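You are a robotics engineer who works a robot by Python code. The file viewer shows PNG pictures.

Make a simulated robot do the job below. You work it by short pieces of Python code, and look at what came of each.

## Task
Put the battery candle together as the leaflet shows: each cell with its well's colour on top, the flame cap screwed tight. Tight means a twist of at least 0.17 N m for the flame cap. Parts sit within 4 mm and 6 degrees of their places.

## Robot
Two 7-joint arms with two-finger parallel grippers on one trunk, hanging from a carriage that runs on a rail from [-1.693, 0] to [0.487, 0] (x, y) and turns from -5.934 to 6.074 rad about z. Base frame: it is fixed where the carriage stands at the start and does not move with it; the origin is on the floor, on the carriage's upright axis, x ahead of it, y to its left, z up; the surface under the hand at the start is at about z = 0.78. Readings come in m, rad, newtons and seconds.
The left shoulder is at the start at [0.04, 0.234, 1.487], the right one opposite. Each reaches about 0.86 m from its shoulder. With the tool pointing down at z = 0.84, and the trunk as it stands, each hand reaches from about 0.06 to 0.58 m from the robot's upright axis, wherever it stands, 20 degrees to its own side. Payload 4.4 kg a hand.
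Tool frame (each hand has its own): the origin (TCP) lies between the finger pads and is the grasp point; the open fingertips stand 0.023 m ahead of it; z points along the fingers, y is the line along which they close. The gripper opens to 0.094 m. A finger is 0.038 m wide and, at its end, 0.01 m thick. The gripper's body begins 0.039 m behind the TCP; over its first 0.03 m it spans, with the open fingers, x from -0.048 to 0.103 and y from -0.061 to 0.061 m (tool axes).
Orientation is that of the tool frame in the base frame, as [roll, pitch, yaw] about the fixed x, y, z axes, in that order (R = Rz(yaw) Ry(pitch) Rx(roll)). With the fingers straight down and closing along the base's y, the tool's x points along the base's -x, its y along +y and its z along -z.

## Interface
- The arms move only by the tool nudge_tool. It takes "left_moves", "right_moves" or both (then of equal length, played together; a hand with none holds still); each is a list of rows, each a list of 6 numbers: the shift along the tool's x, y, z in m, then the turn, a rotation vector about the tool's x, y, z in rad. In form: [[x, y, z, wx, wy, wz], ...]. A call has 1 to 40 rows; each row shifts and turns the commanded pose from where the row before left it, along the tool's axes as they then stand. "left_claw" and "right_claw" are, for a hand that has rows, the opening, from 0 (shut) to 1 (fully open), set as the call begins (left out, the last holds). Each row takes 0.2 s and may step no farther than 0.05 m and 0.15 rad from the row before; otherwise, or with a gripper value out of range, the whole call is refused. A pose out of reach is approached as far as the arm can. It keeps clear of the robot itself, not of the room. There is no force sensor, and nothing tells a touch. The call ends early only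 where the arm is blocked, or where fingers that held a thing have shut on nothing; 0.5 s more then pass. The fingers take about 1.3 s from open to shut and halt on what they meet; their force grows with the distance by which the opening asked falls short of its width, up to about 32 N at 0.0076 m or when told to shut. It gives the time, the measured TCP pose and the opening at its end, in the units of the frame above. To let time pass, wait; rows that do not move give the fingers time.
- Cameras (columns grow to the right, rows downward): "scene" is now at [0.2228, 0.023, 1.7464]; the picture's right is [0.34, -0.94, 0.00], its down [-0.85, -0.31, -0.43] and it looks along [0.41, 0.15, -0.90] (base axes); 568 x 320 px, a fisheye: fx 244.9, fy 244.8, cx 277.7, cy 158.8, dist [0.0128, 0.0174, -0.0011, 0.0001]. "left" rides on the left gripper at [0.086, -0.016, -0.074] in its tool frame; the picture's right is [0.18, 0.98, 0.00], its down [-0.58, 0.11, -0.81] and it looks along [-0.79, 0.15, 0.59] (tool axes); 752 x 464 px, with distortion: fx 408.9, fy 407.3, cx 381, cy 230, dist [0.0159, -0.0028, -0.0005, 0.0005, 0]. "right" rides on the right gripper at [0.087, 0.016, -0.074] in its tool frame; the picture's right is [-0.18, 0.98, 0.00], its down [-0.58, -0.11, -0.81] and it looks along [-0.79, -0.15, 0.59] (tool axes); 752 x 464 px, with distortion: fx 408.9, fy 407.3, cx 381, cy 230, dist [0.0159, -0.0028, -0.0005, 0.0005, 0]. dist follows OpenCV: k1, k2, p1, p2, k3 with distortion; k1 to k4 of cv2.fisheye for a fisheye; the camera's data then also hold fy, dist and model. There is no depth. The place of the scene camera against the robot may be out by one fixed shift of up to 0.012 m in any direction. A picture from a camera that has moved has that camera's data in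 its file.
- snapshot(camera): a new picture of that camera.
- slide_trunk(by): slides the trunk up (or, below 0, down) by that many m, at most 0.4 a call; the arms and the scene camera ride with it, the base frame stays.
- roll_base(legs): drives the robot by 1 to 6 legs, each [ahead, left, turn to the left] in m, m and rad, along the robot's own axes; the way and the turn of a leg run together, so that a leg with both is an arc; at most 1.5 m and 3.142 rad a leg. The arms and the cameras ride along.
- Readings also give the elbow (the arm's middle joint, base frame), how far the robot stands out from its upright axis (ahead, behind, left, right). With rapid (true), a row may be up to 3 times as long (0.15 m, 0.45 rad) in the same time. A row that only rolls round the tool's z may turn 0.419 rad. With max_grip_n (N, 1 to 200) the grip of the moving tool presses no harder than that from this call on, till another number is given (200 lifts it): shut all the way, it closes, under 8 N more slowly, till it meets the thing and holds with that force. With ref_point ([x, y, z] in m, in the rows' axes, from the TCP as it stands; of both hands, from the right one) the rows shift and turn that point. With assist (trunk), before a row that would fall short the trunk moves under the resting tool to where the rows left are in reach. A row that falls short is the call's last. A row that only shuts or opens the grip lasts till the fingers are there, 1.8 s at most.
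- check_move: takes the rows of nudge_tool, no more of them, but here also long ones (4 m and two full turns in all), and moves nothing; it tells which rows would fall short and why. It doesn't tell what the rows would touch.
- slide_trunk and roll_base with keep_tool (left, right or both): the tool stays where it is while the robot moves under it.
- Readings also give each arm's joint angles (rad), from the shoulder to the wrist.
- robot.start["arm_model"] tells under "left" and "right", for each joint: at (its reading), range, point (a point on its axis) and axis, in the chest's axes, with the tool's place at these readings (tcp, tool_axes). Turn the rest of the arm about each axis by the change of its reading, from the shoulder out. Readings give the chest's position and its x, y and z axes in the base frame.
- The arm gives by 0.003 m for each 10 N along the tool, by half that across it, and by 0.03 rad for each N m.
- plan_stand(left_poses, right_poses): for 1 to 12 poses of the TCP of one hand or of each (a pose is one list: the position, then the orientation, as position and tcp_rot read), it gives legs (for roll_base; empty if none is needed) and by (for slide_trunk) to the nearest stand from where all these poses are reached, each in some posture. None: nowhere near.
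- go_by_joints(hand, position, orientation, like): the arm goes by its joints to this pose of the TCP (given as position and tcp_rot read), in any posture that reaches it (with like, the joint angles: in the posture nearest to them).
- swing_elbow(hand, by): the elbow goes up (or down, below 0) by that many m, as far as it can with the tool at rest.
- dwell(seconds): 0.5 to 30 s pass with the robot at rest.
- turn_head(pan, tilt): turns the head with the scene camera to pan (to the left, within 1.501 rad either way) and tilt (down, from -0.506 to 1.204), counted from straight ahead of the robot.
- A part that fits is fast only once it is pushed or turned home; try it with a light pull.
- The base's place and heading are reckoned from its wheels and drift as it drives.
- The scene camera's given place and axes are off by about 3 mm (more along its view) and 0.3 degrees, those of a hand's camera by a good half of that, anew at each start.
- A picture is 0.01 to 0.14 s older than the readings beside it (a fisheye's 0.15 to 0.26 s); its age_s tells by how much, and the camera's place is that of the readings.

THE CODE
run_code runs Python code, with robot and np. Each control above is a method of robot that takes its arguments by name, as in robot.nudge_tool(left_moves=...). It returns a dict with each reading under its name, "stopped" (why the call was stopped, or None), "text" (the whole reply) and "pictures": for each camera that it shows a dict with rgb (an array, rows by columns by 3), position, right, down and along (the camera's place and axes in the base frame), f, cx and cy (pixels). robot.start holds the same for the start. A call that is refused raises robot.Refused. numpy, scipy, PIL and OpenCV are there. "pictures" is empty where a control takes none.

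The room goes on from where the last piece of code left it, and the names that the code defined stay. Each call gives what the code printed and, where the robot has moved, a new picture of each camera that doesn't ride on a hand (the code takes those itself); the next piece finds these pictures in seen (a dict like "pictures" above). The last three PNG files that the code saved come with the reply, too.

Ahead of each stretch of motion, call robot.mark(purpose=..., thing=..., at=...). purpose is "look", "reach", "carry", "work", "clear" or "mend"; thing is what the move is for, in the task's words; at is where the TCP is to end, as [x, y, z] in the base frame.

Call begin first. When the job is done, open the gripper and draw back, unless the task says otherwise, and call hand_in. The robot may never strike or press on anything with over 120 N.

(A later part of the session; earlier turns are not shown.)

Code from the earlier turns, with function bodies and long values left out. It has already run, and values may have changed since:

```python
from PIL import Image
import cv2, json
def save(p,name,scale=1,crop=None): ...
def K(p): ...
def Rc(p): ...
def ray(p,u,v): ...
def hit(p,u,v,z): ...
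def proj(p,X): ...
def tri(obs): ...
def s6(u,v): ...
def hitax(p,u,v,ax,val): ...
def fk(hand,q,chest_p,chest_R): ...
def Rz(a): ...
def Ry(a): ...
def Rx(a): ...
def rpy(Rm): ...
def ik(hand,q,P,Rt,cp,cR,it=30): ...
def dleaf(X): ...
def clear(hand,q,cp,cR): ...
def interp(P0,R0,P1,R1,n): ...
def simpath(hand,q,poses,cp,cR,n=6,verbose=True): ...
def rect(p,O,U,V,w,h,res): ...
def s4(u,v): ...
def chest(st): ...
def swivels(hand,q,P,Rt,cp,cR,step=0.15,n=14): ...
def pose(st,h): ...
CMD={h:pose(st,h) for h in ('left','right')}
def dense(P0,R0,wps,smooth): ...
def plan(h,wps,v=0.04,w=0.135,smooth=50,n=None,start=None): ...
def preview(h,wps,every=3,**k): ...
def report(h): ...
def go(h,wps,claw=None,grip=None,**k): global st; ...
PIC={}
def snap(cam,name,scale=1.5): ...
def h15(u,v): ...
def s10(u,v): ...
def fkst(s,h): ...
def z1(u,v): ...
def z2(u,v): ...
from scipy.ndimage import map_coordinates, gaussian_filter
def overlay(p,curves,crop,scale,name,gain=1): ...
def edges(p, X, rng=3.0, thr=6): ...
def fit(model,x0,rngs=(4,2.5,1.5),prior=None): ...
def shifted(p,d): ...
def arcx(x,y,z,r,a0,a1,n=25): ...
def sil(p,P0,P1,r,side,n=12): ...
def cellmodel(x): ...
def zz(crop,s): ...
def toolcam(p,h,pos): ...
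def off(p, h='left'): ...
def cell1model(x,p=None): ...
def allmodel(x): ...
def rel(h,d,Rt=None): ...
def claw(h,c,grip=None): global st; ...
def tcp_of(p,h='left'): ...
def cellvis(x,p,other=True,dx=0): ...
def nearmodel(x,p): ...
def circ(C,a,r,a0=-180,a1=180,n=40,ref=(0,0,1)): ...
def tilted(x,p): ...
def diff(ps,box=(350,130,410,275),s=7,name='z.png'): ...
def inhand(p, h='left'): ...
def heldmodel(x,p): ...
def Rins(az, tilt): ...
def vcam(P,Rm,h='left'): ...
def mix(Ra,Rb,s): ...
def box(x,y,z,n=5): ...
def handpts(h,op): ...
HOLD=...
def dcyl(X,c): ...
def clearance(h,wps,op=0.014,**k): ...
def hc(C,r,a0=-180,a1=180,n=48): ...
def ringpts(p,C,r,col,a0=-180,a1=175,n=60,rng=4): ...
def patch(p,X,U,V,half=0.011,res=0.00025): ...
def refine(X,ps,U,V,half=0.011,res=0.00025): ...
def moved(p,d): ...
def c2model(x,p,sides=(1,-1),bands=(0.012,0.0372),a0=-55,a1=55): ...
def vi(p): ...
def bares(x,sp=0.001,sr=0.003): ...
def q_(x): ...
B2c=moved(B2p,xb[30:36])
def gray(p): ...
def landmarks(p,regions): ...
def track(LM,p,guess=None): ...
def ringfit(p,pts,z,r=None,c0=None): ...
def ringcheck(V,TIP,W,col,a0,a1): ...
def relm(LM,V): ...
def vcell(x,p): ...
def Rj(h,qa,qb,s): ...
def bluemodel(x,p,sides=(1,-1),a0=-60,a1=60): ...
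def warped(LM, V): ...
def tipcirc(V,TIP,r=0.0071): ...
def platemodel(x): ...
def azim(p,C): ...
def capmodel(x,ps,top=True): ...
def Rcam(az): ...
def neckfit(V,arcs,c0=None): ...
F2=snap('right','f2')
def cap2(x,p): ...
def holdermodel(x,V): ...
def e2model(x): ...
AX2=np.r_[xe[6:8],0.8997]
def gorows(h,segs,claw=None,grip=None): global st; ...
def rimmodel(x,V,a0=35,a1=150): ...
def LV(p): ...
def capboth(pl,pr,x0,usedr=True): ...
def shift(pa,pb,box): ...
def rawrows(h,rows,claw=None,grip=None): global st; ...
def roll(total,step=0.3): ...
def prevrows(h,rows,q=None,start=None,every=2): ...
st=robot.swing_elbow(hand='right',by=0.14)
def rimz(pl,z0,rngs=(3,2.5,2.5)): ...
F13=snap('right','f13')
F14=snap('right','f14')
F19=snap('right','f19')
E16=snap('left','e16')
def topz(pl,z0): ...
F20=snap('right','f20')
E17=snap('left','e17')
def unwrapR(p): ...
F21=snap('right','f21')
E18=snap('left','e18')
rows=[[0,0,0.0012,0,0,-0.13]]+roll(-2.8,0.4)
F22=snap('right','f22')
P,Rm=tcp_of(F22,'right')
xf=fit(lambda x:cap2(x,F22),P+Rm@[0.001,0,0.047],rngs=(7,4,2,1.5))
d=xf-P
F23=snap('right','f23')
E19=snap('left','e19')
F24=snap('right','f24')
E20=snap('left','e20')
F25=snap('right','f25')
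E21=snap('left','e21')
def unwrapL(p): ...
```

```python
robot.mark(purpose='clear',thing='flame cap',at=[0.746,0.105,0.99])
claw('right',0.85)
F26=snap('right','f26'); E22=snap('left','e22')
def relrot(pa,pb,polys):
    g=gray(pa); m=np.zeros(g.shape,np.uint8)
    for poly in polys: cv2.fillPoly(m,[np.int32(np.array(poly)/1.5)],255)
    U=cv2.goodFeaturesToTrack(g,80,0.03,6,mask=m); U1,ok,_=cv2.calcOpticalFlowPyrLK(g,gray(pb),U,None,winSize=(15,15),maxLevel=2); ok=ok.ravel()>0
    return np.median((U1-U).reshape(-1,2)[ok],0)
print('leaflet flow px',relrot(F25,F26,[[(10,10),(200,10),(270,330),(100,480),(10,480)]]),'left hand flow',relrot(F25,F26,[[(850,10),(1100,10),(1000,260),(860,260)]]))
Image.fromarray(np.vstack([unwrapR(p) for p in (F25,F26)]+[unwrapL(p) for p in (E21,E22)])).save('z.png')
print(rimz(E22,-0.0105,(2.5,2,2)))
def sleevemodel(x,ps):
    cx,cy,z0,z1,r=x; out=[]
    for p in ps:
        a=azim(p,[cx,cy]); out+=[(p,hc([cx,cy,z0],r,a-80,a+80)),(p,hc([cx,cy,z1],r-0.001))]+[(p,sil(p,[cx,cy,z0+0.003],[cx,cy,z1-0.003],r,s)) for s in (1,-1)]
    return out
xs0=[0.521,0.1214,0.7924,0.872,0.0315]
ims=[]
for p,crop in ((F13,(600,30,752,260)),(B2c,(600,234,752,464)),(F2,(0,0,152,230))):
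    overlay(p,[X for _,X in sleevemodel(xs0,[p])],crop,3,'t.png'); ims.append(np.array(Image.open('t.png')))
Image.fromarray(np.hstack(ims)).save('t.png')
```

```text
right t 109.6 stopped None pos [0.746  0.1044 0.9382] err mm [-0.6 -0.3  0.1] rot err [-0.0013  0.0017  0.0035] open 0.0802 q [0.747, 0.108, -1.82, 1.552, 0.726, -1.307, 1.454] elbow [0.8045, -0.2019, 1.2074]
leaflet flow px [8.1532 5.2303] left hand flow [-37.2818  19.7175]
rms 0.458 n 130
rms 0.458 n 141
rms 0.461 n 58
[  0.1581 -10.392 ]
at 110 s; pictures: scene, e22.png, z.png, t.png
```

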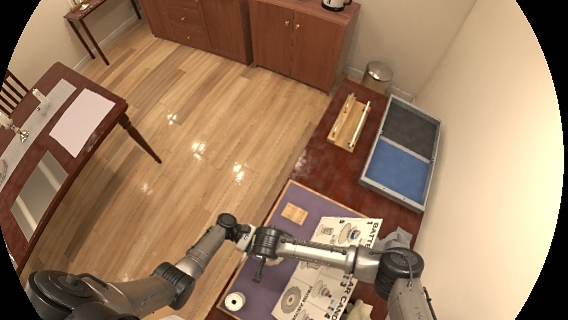

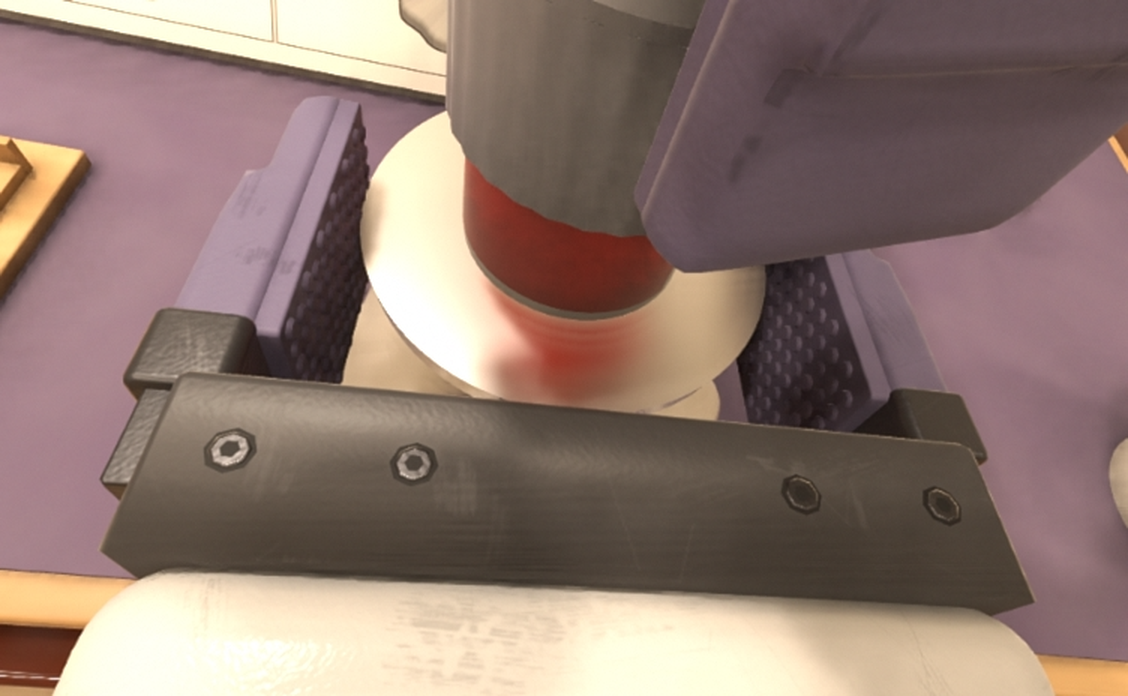

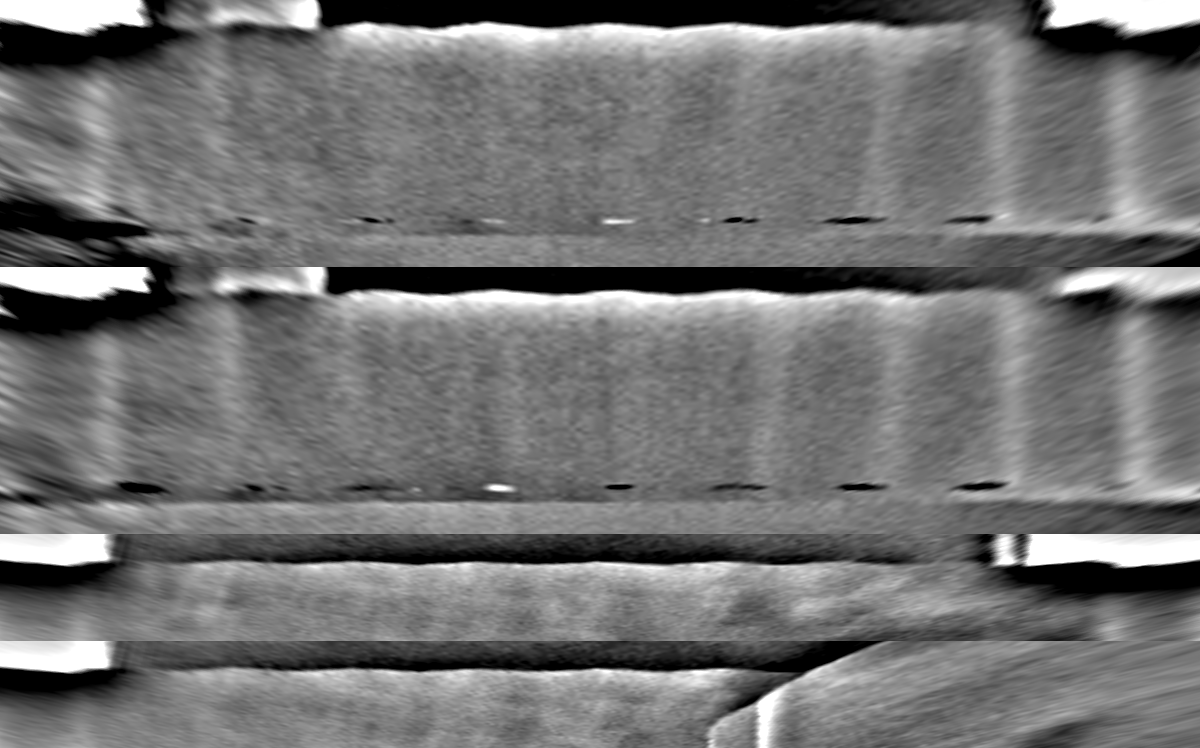

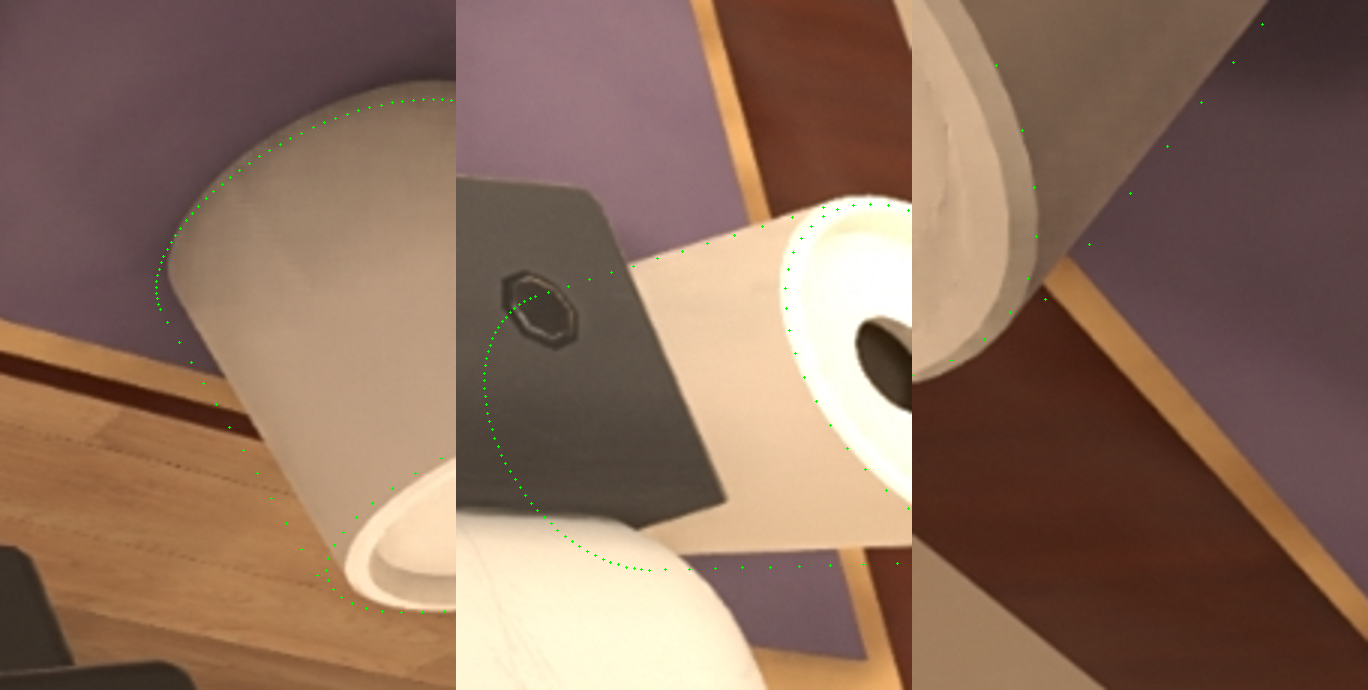

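```python
import inspect
print(CMD)
print(HOLD)
s=snap('scene','s')
r=snap('right','r')
l=snap('left','l')
```

```text
{'left': (array([0.746 , 0.1212, 0.8623]), array([[ 0.0046, -0.9986,  0.0521],
       [-0.087 , -0.0523, -0.9948],
       [ 0.9962,  0.    , -0.0872]])), 'right': (array([0.7466, 0.1047, 0.9381]), array([[-0.9366, -0.3505,  0.    ],
       [-0.3505,  0.9366,  0.    ],
       [ 0.    ,  0.    , -1.    ]]))}
[((0.746, 0.105), 0.022, 0.79, 0.918), ((0.746, 0.105), 0.041, 0.85, 0.862), ((0.746, 0.105), 0.058, 0.79, 0.805), ((0.605, 0.053), 0.026, 0.79, 0.828), ((0.522, 0.122), 0.032, 0.79, 0.88)]
at 110 s; pictures: s.png, r.png, l.png
```

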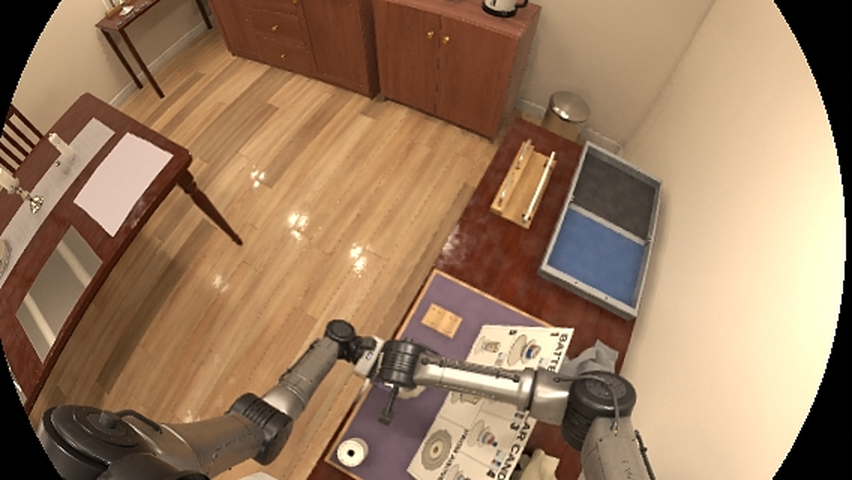

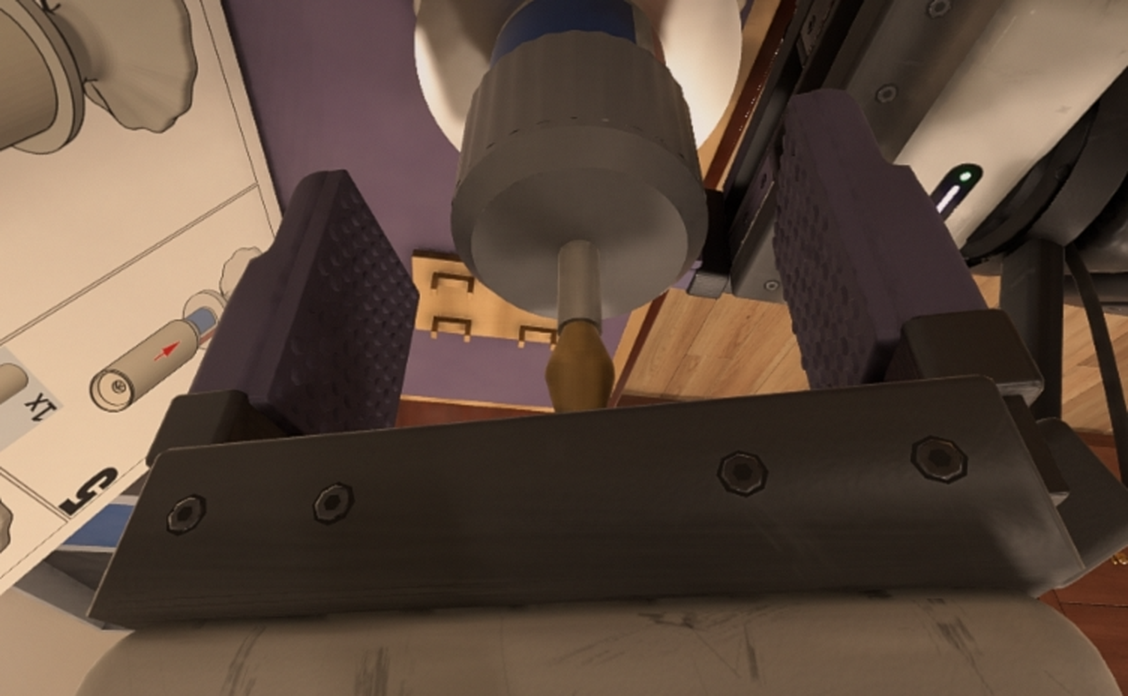

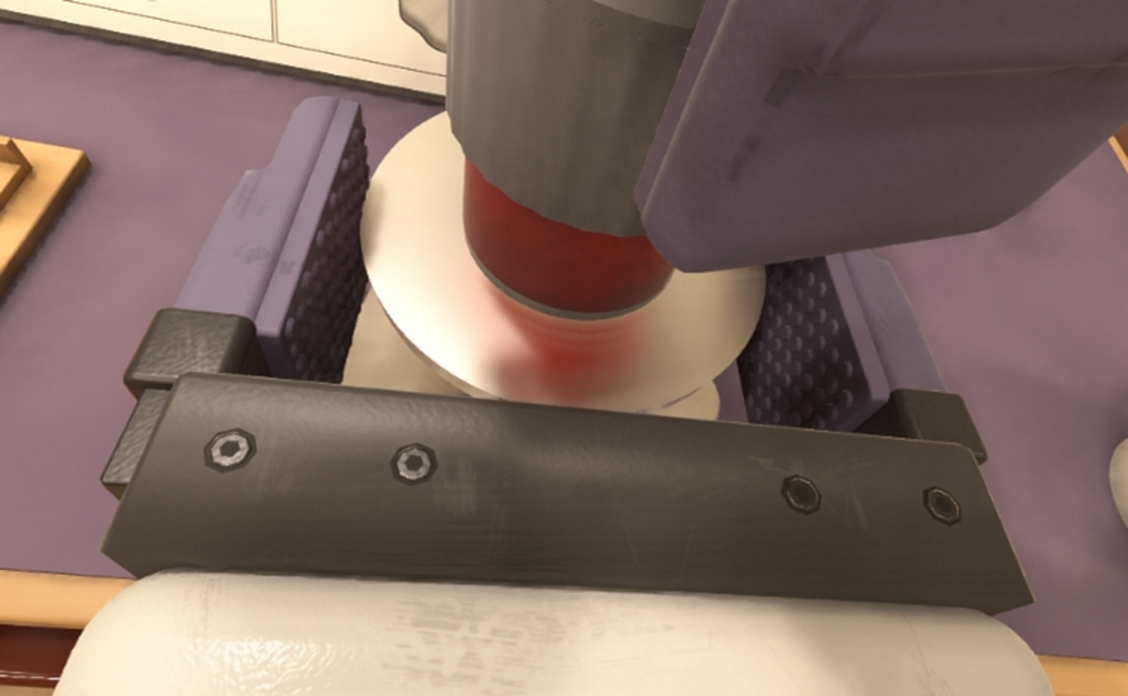

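```python
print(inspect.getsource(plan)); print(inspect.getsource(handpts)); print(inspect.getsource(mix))
cp,cR=chest(st)
SL=np.array([0.521,0.120])
def armpts(h,q):
    p,Rm,pts,_=fk(h,q,cp,cR); ch=[pts[1],pts[3],pts[4],pts[5],pts[6],p]
    return np.vstack([np.linspace(ch[i],ch[i+1],10) for i in range(5)])
LA=armpts('left',st['left_joint angles'])
print(np.round(LA[::5],3))
for az in (200.5,235,270):
    Rg=Rcam(np.radians(az)); R0=CMD['right'][1]
    wps=[(np.array([0.7466,0.1047,1.01]),R0),(np.array([0.70,0.105,1.03]),mix(R0,Rg,0.3)),(np.array([0.58,0.112,1.0]),mix(R0,Rg,0.8)),(np.array([*SL,0.925]),Rg)]
    print('az',az); preview('right',wps)
    rows,ps=plan('right',wps)
    for name,Xt in handpts('right',0.09).items():
        X=np.vstack([Xt@r.T+p for p,r in ps[len(ps)//2:]]); print(name,np.linalg.norm(X[:,None]-LA[None,:40],axis=2).min().round(3))
```

```text
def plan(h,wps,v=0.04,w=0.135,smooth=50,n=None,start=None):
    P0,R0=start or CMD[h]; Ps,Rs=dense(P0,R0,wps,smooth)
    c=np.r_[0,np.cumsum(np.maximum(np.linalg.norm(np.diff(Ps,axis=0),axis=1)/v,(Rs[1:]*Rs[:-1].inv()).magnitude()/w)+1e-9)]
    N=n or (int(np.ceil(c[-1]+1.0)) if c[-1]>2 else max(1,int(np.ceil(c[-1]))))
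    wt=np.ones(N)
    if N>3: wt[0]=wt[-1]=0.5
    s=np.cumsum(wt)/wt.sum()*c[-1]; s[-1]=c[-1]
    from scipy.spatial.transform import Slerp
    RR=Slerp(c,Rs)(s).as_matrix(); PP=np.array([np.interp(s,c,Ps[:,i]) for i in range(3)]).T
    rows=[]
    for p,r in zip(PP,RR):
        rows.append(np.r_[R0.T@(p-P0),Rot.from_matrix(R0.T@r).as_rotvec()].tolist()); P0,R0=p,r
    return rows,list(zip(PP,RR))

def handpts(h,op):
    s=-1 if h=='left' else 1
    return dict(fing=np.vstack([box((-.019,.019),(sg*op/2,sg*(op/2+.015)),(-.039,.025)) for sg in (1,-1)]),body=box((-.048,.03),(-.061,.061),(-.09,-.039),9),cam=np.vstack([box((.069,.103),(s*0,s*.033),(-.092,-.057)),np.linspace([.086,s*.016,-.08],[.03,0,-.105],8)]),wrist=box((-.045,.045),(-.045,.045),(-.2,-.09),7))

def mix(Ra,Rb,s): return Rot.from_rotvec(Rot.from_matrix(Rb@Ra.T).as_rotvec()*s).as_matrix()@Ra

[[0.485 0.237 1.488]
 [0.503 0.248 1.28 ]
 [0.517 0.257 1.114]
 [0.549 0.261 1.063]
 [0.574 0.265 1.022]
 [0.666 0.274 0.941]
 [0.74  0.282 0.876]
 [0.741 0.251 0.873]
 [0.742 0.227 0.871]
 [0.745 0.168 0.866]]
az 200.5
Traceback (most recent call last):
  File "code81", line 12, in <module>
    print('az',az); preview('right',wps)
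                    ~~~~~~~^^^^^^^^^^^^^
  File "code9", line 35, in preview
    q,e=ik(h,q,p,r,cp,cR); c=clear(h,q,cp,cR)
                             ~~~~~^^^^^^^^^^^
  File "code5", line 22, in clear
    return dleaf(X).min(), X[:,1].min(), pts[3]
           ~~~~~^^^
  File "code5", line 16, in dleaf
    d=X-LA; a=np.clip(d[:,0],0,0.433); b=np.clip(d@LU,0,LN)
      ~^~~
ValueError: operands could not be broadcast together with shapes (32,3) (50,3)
at 110 s; pictures: none, as the robot has not moved
```

```python
import linecache
LEFTARM=LA.copy(); LA=np.array([0.545,-0.009,0.794])
for az in (200.5,235,270):
    Rg=Rcam(np.radians(az)); R0=CMD['right'][1]
    wps=[(np.array([0.7466,0.1047,1.01]),R0),(np.array([0.70,0.105,1.03]),mix(R0,Rg,0.3)),(np.array([0.58,0.112,1.0]),mix(R0,Rg,0.8)),(np.array([*SL,0.925]),Rg)]
    print('az',az); preview('right',wps+[(np.array([*SL,0.877]),Rg),(np.array([*SL,0.95]),Rg),(np.array([0.63,0.11,1.08]),Rg),(np.array([0.7466,0.1047,1.08]),Rg),(np.array([0.7466,0.1047,0.945]),Rg)])
    rows,ps=plan('right',wps)
    for name,Xt in handpts('right',0.09).items():
        X=np.vstack([Xt@r.T+p for p,r in ps[len(ps)//2:]]); print(name,np.linalg.norm(X[:,None]-LEFTARM[None,:40],axis=2).min().round(3))
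```

```text
az 200.5
0 [0.747 0.105 0.958] cam [0.66  0.09  1.032] e0.000 leaf 0.124 elb [ 0.81 -0.2   1.21] [ 0.77  0.12 -1.81  1.61  0.74 -1.35  1.48]
3 [0.677 0.106 1.024] cam [0.591 0.091 1.098] e0.000 leaf 0.142 elb [ 0.81 -0.19  1.21] [ 0.77  0.09 -1.82  1.88  0.72 -1.56  1.68]
6 [0.569 0.114 0.984] cam [0.483 0.099 1.058] e0.000 leaf 0.108 elb [ 0.74 -0.16  1.17] [ 0.59 -0.02 -1.96  1.81  0.55 -1.58  1.83]
9 [0.521 0.12  0.903] cam [0.435 0.105 0.977] e0.000 leaf 0.086 elb [ 0.69 -0.15  1.15] [ 0.45 -0.08 -2.06  1.54  0.44 -1.4   1.82]
12 [0.568 0.116 1.006] cam [0.482 0.101 1.08 ] e0.000 leaf 0.114 elb [ 0.75 -0.16  1.17] [ 0.6  -0.03 -1.94  1.87  0.57 -1.64  1.85]
15 [0.655 0.109 1.079] cam [0.568 0.094 1.153] e0.000 leaf 0.155 elb [ 0.81 -0.18  1.21] [ 0.77  0.06 -1.76  2.02  0.76 -1.72  1.76]
18 [0.747 0.105 1.043] cam [0.66  0.09  1.117] e0.000 leaf 0.160 elb [ 0.83 -0.21  1.23] [ 0.84  0.15 -1.71  1.84  0.81 -1.55  1.54]
21 [0.747 0.105 0.945] cam [0.66  0.09  1.019] e0.000 leaf 0.114 elb [ 0.8 -0.2  1.2] [ 0.73  0.12 -1.79  1.57  0.71 -1.34  1.44]
22 every row is in reach
fing 0.089
body 0.072
cam 0.141
wrist 0.083
az 235
0 [0.747 0.105 0.958] cam [0.66  0.09  1.032] e0.000 leaf 0.124 elb [ 0.81 -0.2   1.21] [ 0.77  0.12 -1.81  1.61  0.74 -1.35  1.48]
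3 [0.677 0.106 1.024] cam [0.597 0.071 1.098] e0.000 leaf 0.153 elb [ 0.82 -0.19  1.22] [ 0.82  0.08 -1.87  1.88  0.75 -1.53  1.49]
6 [0.569 0.114 0.984] cam [0.501 0.059 1.058] e0.000 leaf 0.133 elb [ 0.77 -0.14  1.19] [ 0.69 -0.07 -2.06  1.81  0.63 -1.51  1.43]
9 [0.521 0.12  0.903] cam [0.459 0.059 0.977] e0.000 leaf 0.114 elb [ 0.72 -0.12  1.17] [ 0.56 -0.15 -2.19  1.54  0.54 -1.34  1.35]
12 [0.568 0.116 1.006] cam [0.505 0.054 1.08 ] e0.000 leaf 0.146 elb [ 0.78 -0.13  1.2 ] [ 0.73 -0.09 -2.06  1.87  0.67 -1.54  1.38]
15 [0.654 0.109 1.079] cam [0.592 0.048 1.153] e0.000 leaf 0.192 elb [ 0.84 -0.16  1.25] [ 0.92  0.02 -1.89  2.02  0.85 -1.6   1.28]
18 [0.747 0.105 1.043] cam [0.684 0.043 1.117] e0.000 leaf 0.190 elb [ 0.86 -0.2   1.27] [ 0.98  0.12 -1.86  1.84  0.9  -1.43  1.04]
21 [0.747 0.105 0.945] cam [0.684 0.043 1.019] e0.000 leaf 0.138 elb [ 0.83 -0.19  1.23] [ 0.85  0.08 -1.94  1.57  0.8  -1.25  0.95]
22 every row is in reach
fing 0.098
body 0.071
cam 0.168
wrist 0.075
az 270
0 [0.747 0.105 0.957] cam [0.66  0.09  1.031] e0.000 leaf 0.124 elb [ 0.81 -0.2   1.21] [ 0.77  0.12 -1.81  1.61  0.74 -1.35  1.48]
3 [0.713 0.105 1.024] cam [0.634 0.068 1.098] e0.000 leaf 0.161 elb [ 0.83 -0.2   1.24] [ 0.86  0.11 -1.84  1.84  0.8  -1.48  1.39]
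6 [0.643 0.108 1.016] cam [0.584 0.044 1.09 ] e0.000 leaf 0.164 elb [ 0.82 -0.16  1.23] [ 0.85  0.01 -1.99  1.88  0.76 -1.48  1.21]
9 [0.564 0.114 0.979] cam [0.533 0.032 1.053] e0.000 leaf 0.161 elb [ 0.79 -0.11  1.21] [ 0.78 -0.14 -2.17  1.8   0.7  -1.42  1.01]
12 [0.521 0.12  0.909] cam [0.505 0.034 0.983] e0.000 leaf 0.147 elb [ 0.74 -0.09  1.19] [ 0.66 -0.22 -2.31  1.56  0.64 -1.27  0.86]
15 [0.571 0.115 1.009] cam [0.555 0.029 1.083] e0.000 leaf 0.187 elb [ 0.8  -0.1   1.24] [ 0.87 -0.16 -2.17  1.88  0.77 -1.44  0.89]
18 [0.657 0.109 1.08 ] cam [0.641 0.023 1.154] e0.000 leaf 0.234 elb [ 0.86 -0.14  1.3 ] [ 1.07 -0.04 -2.01  2.02  0.94 -1.46  0.78]
21 [0.747 0.105 1.042] cam [0.731 0.019 1.116] e0.000 leaf 0.222 elb [ 0.88 -0.17  1.31] [ 1.11  0.07 -2.    1.83  0.98 -1.3   0.53]
24 [0.747 0.105 0.945] cam [0.731 0.019 1.019] e0.000 leaf 0.165 elb [ 0.85 -0.17  1.26] [ 0.96  0.03 -2.09  1.57  0.89 -1.14  0.44]
25 every row is in reach
fing 0.111
body 0.085
cam 0.175
wrist 0.089
at 110 s; pictures: scene
```

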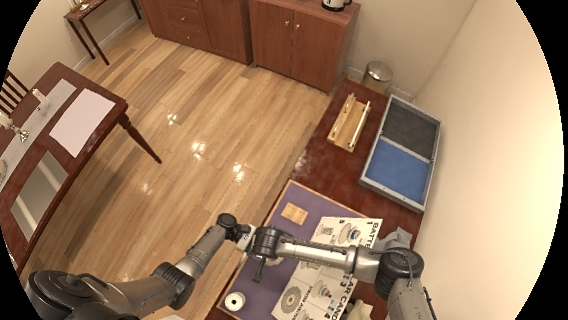

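```python
Rg=Rcam(np.radians(270)); R0=CMD['right'][1]
wps=[(np.array([0.7466,0.1047,1.02]),R0),(np.array([0.70,0.105,1.035]),mix(R0,Rg,0.3)),(np.array([0.58,0.112,1.0]),mix(R0,Rg,0.8)),(np.array([*SL,0.92]),Rg)]
rows,ps=plan('right',wps)
for p,r in ps[:6]: print(np.round(p,4))
robot.mark(purpose='reach',thing='sleeve',at=[0.521,0.120,0.877])
go('right',wps)
S1=snap('right','S1'); S1l=snap('left','S1l')
```

```text
[0.7466 0.1047 0.9568]
[0.7463 0.1047 0.9943]
[0.7354 0.1048 1.0228]
[0.7192 0.1049 1.0288]
[0.7019 0.1052 1.0324]
[0.6796 0.1062 1.029 ]
right t 112.7 stopped None pos [0.5207 0.1219 0.9192] err mm [-0.3  1.9 -0.8] rot err [0.002  0.0006 0.0048] open 0.0802 q [0.559, -0.133, -2.162, 1.595, 0.536, -1.384, 0.728] elbow [0.716, -0.1228, 1.168]
at 113 s; pictures: scene, S1.png, S1l.png
```

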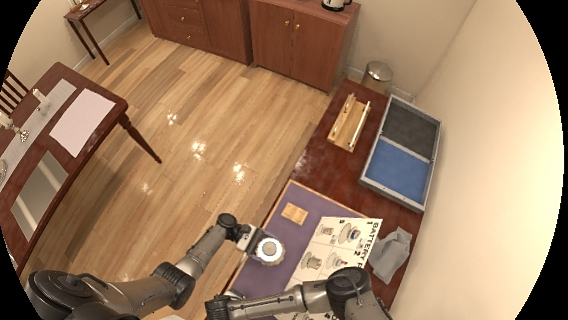

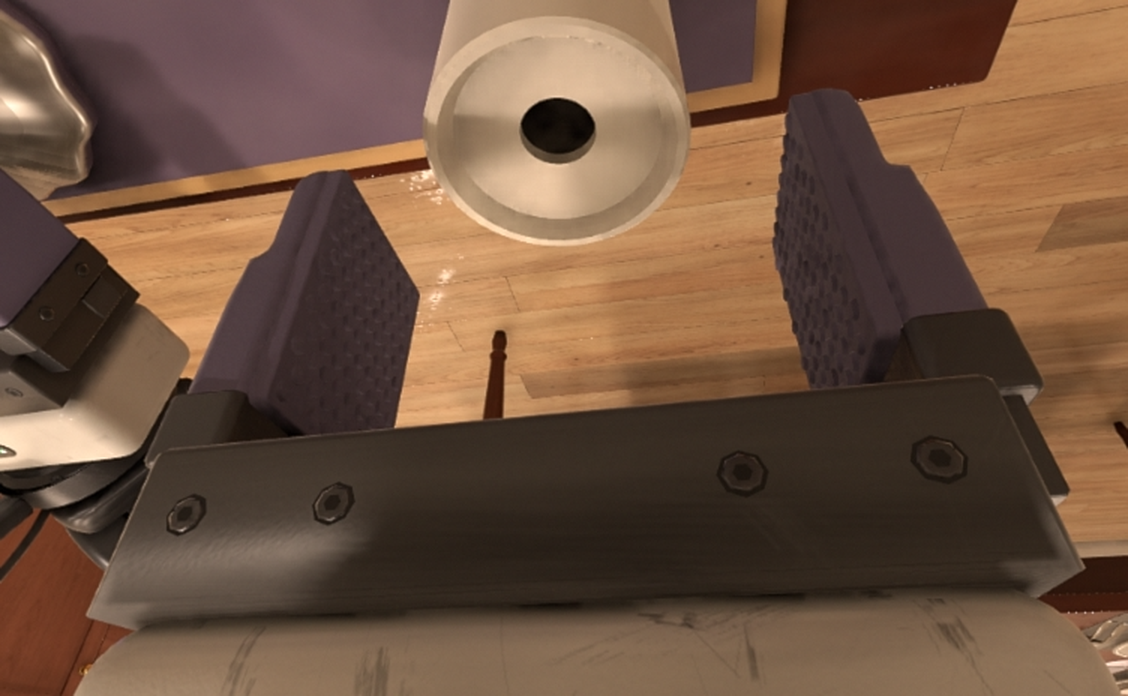

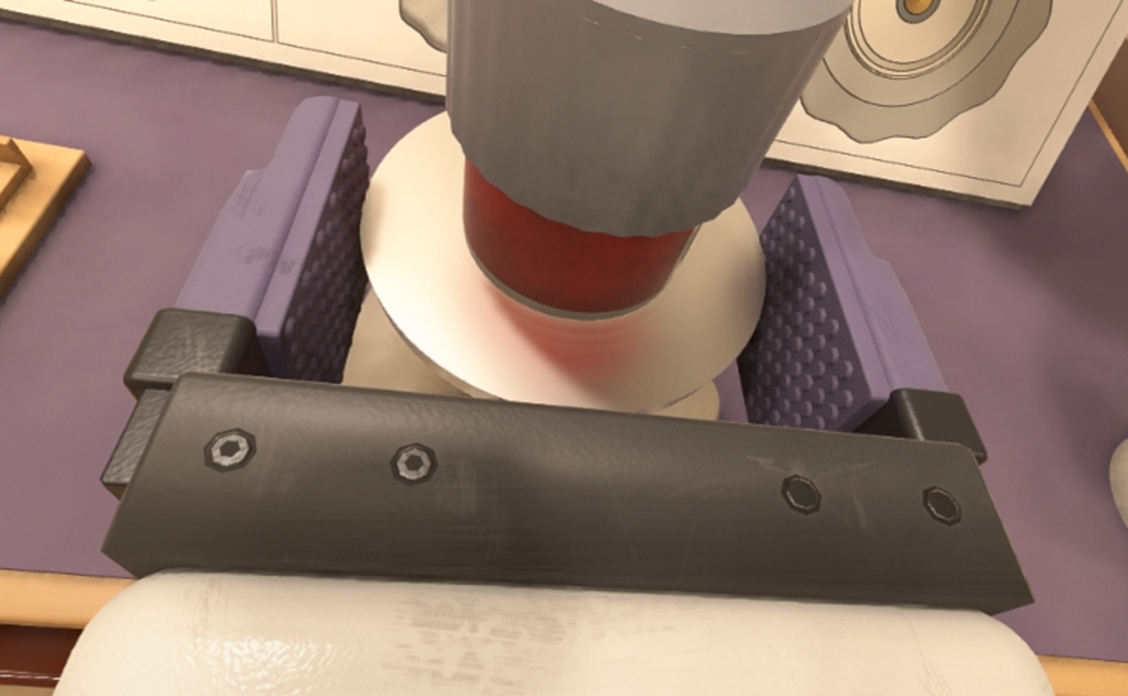

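```python
for k,p in PIC.items():
    try:
        if np.asarray(p['rgb']).shape[1]!=752: continue
        X=np.array([[0.521,0.12,0.872],[0.521,0.12,0.792]]); d=(X-p['position'])@np.array(p['along'])
        uv=proj(p,X)
        if (d>0).all() and (0<uv[0,0]<752) and (0<uv[0,1]<300): print(k,np.round(uv).tolist(),np.round(p['position'],3))
    except Exception as e: print(k,e)
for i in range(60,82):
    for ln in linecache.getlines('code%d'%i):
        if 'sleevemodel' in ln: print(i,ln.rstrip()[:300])
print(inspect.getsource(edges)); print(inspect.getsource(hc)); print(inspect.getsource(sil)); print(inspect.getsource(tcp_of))
x=[0.521,0.120,0.792,0.872,0.0305]
overlay(S1,[c for _,c in sleevemodel(x,[S1])],(250,0,500,190),4,'o.png')
```

```text
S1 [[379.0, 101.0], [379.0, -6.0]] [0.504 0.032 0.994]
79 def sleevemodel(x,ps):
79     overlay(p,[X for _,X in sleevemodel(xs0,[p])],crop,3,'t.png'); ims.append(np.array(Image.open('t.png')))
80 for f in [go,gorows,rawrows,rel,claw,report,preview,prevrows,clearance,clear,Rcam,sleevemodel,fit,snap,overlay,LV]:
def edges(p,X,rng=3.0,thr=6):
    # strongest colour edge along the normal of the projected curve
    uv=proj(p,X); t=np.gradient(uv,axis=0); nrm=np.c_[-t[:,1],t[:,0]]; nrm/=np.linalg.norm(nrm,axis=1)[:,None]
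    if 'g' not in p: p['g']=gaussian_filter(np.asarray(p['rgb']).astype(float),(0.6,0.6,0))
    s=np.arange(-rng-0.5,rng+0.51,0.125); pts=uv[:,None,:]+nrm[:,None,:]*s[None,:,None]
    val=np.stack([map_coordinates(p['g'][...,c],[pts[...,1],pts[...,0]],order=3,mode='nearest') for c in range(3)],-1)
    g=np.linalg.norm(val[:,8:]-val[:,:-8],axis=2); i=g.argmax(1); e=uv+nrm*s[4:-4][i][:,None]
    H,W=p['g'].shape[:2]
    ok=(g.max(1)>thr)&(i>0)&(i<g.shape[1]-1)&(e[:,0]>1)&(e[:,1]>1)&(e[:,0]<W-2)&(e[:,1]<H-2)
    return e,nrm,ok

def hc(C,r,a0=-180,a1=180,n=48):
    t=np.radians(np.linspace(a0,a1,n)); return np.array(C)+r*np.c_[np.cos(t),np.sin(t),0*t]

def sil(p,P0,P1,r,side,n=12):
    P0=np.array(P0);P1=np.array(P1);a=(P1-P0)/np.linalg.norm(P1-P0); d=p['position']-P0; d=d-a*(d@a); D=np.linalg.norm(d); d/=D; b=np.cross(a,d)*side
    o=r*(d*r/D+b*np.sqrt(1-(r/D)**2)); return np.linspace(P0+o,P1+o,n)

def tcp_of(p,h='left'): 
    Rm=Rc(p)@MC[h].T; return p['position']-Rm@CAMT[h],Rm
at 113 s; pictures: o.png
```

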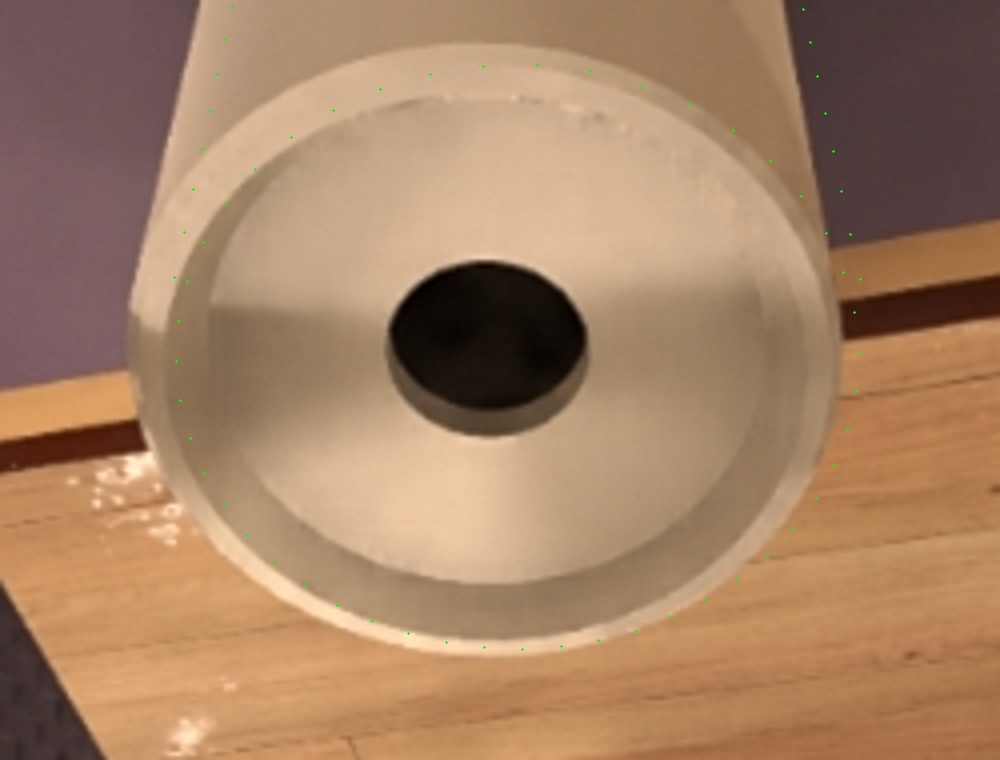

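```python
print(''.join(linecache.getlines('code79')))
cand=[]
for k,p in PIC.items():
    if np.asarray(p['rgb']).shape[1]!=752: continue
    X=np.vstack([hc([0.521,0.12,z],0.03) for z in (0.792,0.83,0.872)]); d=(X-p['position'])@np.array(p['along'])
    cosang=d/np.linalg.norm(X-p['position'],axis=1)
    uv=proj(p,X); ok=(cosang>0.6)&(uv[:,0]>0)&(uv[:,0]<752)&(uv[:,1]>0)&(uv[:,1]<464)&((uv[:,1]<260)|(uv[:,0]<60)|(uv[:,0]>700))
    if ok.sum()>5: print(k,ok.sum(),np.round(uv[ok].mean(0)),np.round(p['position'],3)); cand.append(k)
```

```text
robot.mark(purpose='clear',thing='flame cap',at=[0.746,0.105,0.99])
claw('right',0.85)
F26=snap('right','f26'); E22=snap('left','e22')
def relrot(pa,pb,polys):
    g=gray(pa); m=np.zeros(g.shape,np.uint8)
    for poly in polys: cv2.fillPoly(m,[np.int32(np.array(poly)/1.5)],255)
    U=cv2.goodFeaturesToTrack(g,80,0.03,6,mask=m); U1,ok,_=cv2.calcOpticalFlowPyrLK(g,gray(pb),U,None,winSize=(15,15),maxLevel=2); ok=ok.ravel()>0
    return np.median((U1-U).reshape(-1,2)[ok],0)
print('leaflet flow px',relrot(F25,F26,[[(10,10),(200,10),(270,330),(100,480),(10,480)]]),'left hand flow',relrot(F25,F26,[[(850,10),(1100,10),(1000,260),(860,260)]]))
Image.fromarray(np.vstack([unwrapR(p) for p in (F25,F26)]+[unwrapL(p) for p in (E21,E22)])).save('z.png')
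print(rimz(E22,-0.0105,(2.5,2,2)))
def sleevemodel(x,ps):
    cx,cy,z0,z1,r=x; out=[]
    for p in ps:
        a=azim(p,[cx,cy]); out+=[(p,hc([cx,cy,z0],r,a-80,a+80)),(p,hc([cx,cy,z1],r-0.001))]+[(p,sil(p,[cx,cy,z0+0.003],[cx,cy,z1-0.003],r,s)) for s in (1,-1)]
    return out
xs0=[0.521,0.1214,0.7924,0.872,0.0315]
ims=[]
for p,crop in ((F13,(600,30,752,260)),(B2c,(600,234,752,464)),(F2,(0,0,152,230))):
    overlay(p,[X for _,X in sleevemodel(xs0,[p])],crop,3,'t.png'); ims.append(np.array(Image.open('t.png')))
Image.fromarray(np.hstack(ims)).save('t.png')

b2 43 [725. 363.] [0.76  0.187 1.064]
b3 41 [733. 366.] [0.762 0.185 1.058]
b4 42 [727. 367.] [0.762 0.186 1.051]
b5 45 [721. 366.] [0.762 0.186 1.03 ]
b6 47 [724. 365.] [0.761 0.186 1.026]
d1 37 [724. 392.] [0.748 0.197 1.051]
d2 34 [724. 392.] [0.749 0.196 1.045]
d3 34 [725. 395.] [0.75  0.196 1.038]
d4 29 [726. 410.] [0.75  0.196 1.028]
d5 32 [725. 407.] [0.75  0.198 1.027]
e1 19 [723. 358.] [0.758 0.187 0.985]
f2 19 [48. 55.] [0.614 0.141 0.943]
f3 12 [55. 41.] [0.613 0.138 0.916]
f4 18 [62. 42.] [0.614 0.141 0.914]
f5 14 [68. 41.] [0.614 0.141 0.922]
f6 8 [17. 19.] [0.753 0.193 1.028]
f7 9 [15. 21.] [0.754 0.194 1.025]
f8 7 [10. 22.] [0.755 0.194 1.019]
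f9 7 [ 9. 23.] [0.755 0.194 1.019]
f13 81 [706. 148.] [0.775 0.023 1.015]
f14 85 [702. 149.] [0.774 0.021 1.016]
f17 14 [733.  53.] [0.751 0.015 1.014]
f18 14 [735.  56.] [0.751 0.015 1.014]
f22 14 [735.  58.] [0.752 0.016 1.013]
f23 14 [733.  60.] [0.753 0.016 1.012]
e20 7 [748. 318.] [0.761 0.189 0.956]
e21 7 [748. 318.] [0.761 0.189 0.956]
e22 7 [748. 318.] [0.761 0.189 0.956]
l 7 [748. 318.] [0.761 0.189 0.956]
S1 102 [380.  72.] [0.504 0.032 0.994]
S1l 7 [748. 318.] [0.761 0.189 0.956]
at 113 s; pictures: none, as the robot has not moved
```

```python
def slv(x,ps):
    cx,cy,z0,z1,r=x; out=[]
    for p in ps:
        a=azim(p,[cx,cy]); out+=[(p,hc([cx,cy,z0],r,a-70,a+70)),(p,hc([cx,cy,z1-0.0015],r,a-75,a+75)),(p,hc([cx,cy,z1],r-0.001,a+130,a+230,24))]+[(p,sil(p,[cx,cy,z0+0.003],[cx,cy,z1-0.003],r,s,20)) for s in (1,-1)]
    return out
x1=fit(lambda x:slv(x,[S1]),[0.5235,0.119,0.792,0.872,0.0307],rngs=(5,3,2,1.5),prior=lambda x:np.array([(x[2]-0.792)*1e4,(x[3]-0.872)*1e4])); print(x1)
ims=[]
for p,crop in ((F13,(600,30,752,260)),(F14,(600,30,752,260)),(B2c,(600,234,752,464)),(F2,(0,0,152,230))):
    overlay(p,[X for _,X in slv(x1,[p])],crop,3,'t.png'); ims.append(np.array(Image.open('t.png')))
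Image.fromarray(np.hstack(ims)).save('t.png')
x2=fit(lambda x:slv(x,[S1,F13,F14,B2c]),x1,rngs=(7,5,3,2),prior=lambda x:np.array([(x[2]-0.792)*3e3])); print(x2)
for p in (F13,F14,B2c):
    print(fit(lambda x:slv(x,[p]),x2,rngs=(5,3,2),prior=lambda x:np.array([(x[2]-0.792)*3e4])))
overlay(S1,[c for _,c in slv(x2,[S1])],(250,0,500,190),4,'o.png')
print(tcp_of(S1,'right'))
```

```text
rms 0.793 n 83
[0.524  0.1188 0.792  0.872  0.0299]
rms 0.539 n 294
[0.5232 0.1173 0.7911 0.876  0.0301]
rms 0.155 n 86
[0.5242 0.117  0.792  0.8764 0.0301]
rms 0.196 n 89
[0.5238 0.1167 0.792  0.8766 0.0302]
rms 0.382 n 73
[0.5212 0.1194 0.792  0.873  0.0305]
(array([0.5194, 0.1172, 0.919 ]), array([[ 0.0044, -1.    , -0.0017],
       [-1.    , -0.0044,  0.0014],
       [-0.0014,  0.0017, -1.    ]]))
at 113 s; pictures: t.png, o.png
```

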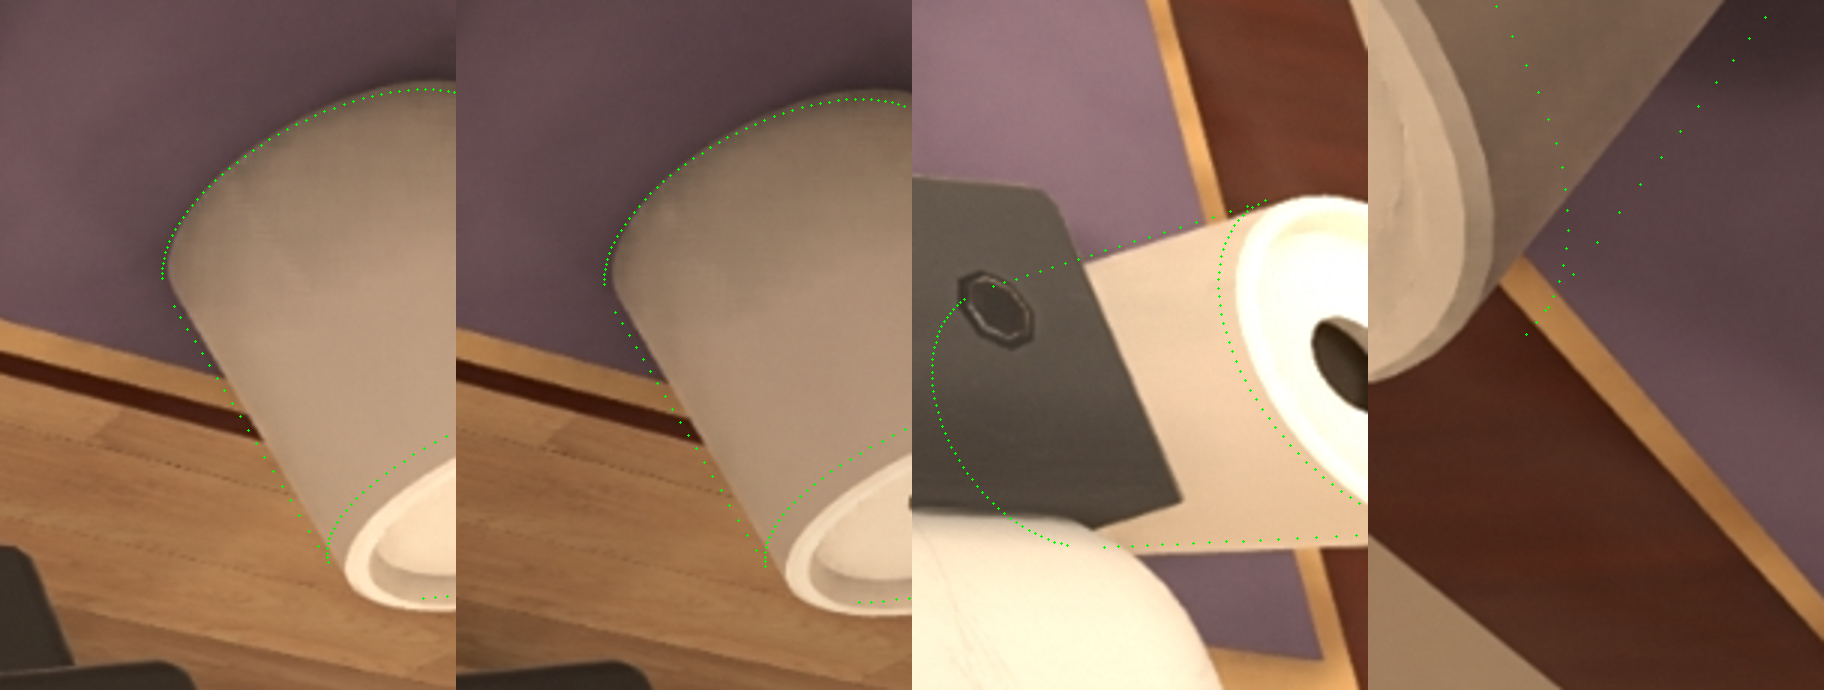

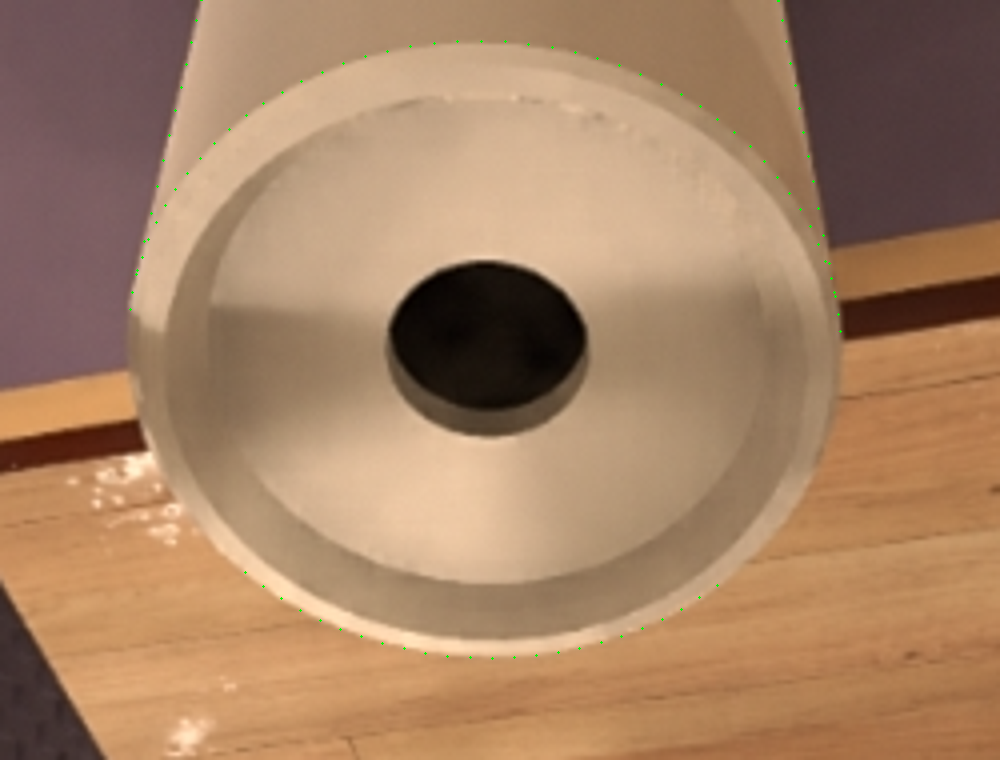

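```python
x3=fit(lambda x:slv(x,[S1]),x2,rngs=(2,1.5,1.5),prior=lambda x:np.array([(x[2]-0.792)*1e4,(x[4]-0.0301)*1e5])); T1,_=tcp_of(S1,'right'); print(x3,x3[[0,1,3]]-T1)
d=x3[[0,1,3]]-T1
tgt=CMD['right'][0]+np.array([d[0],d[1],d[2]-0.001]); print(tgt)
assert abs(d[0])<0.006 and abs(d[1])<0.004 and -0.05<d[2]<-0.04
robot.mark(purpose='reach',thing='sleeve',at=tgt.tolist())
go('right',[(tgt,Rg)],v=0.02)
S2=snap('right','S2'); T2,_=tcp_of(S2,'right')
x4=fit(lambda x:slv(x,[S2]),[T2[0],T2[1],0.792,T2[2]+0.001,0.0301],rngs=(5,3,2,1.5),prior=lambda x:np.array([(x[3]-x[2]-0.0845)*1e4,(x[4]-0.0301)*1e5])); print(x4,x4[[0,1,3]]-T2)
overlay(S2,[c for _,c in slv(x4,[S2])],(150,0,600,320),3,'o.png')
```

```text
rms 0.41 n 95
[0.5232 0.1173 0.792  0.876  0.0301] [ 0.0038  0.     -0.043 ]
[0.5248 0.12   0.876 ]
right t 113.8 stopped None pos [0.524  0.1195 0.8748] err mm [-0.8 -0.5 -1.2] rot err [0.001  0.0026 0.0028] open 0.0802 q [0.476, -0.117, -2.135, 1.44, 0.48, -1.292, 0.635] elbow [0.693, -0.1351, 1.1532]
rms 0.621 n 104
[0.5222 0.1199 0.7924 0.8769 0.0301] [0.0001 0.0003 0.0014]
at 114 s; pictures: scene, S2.png, o.png
```

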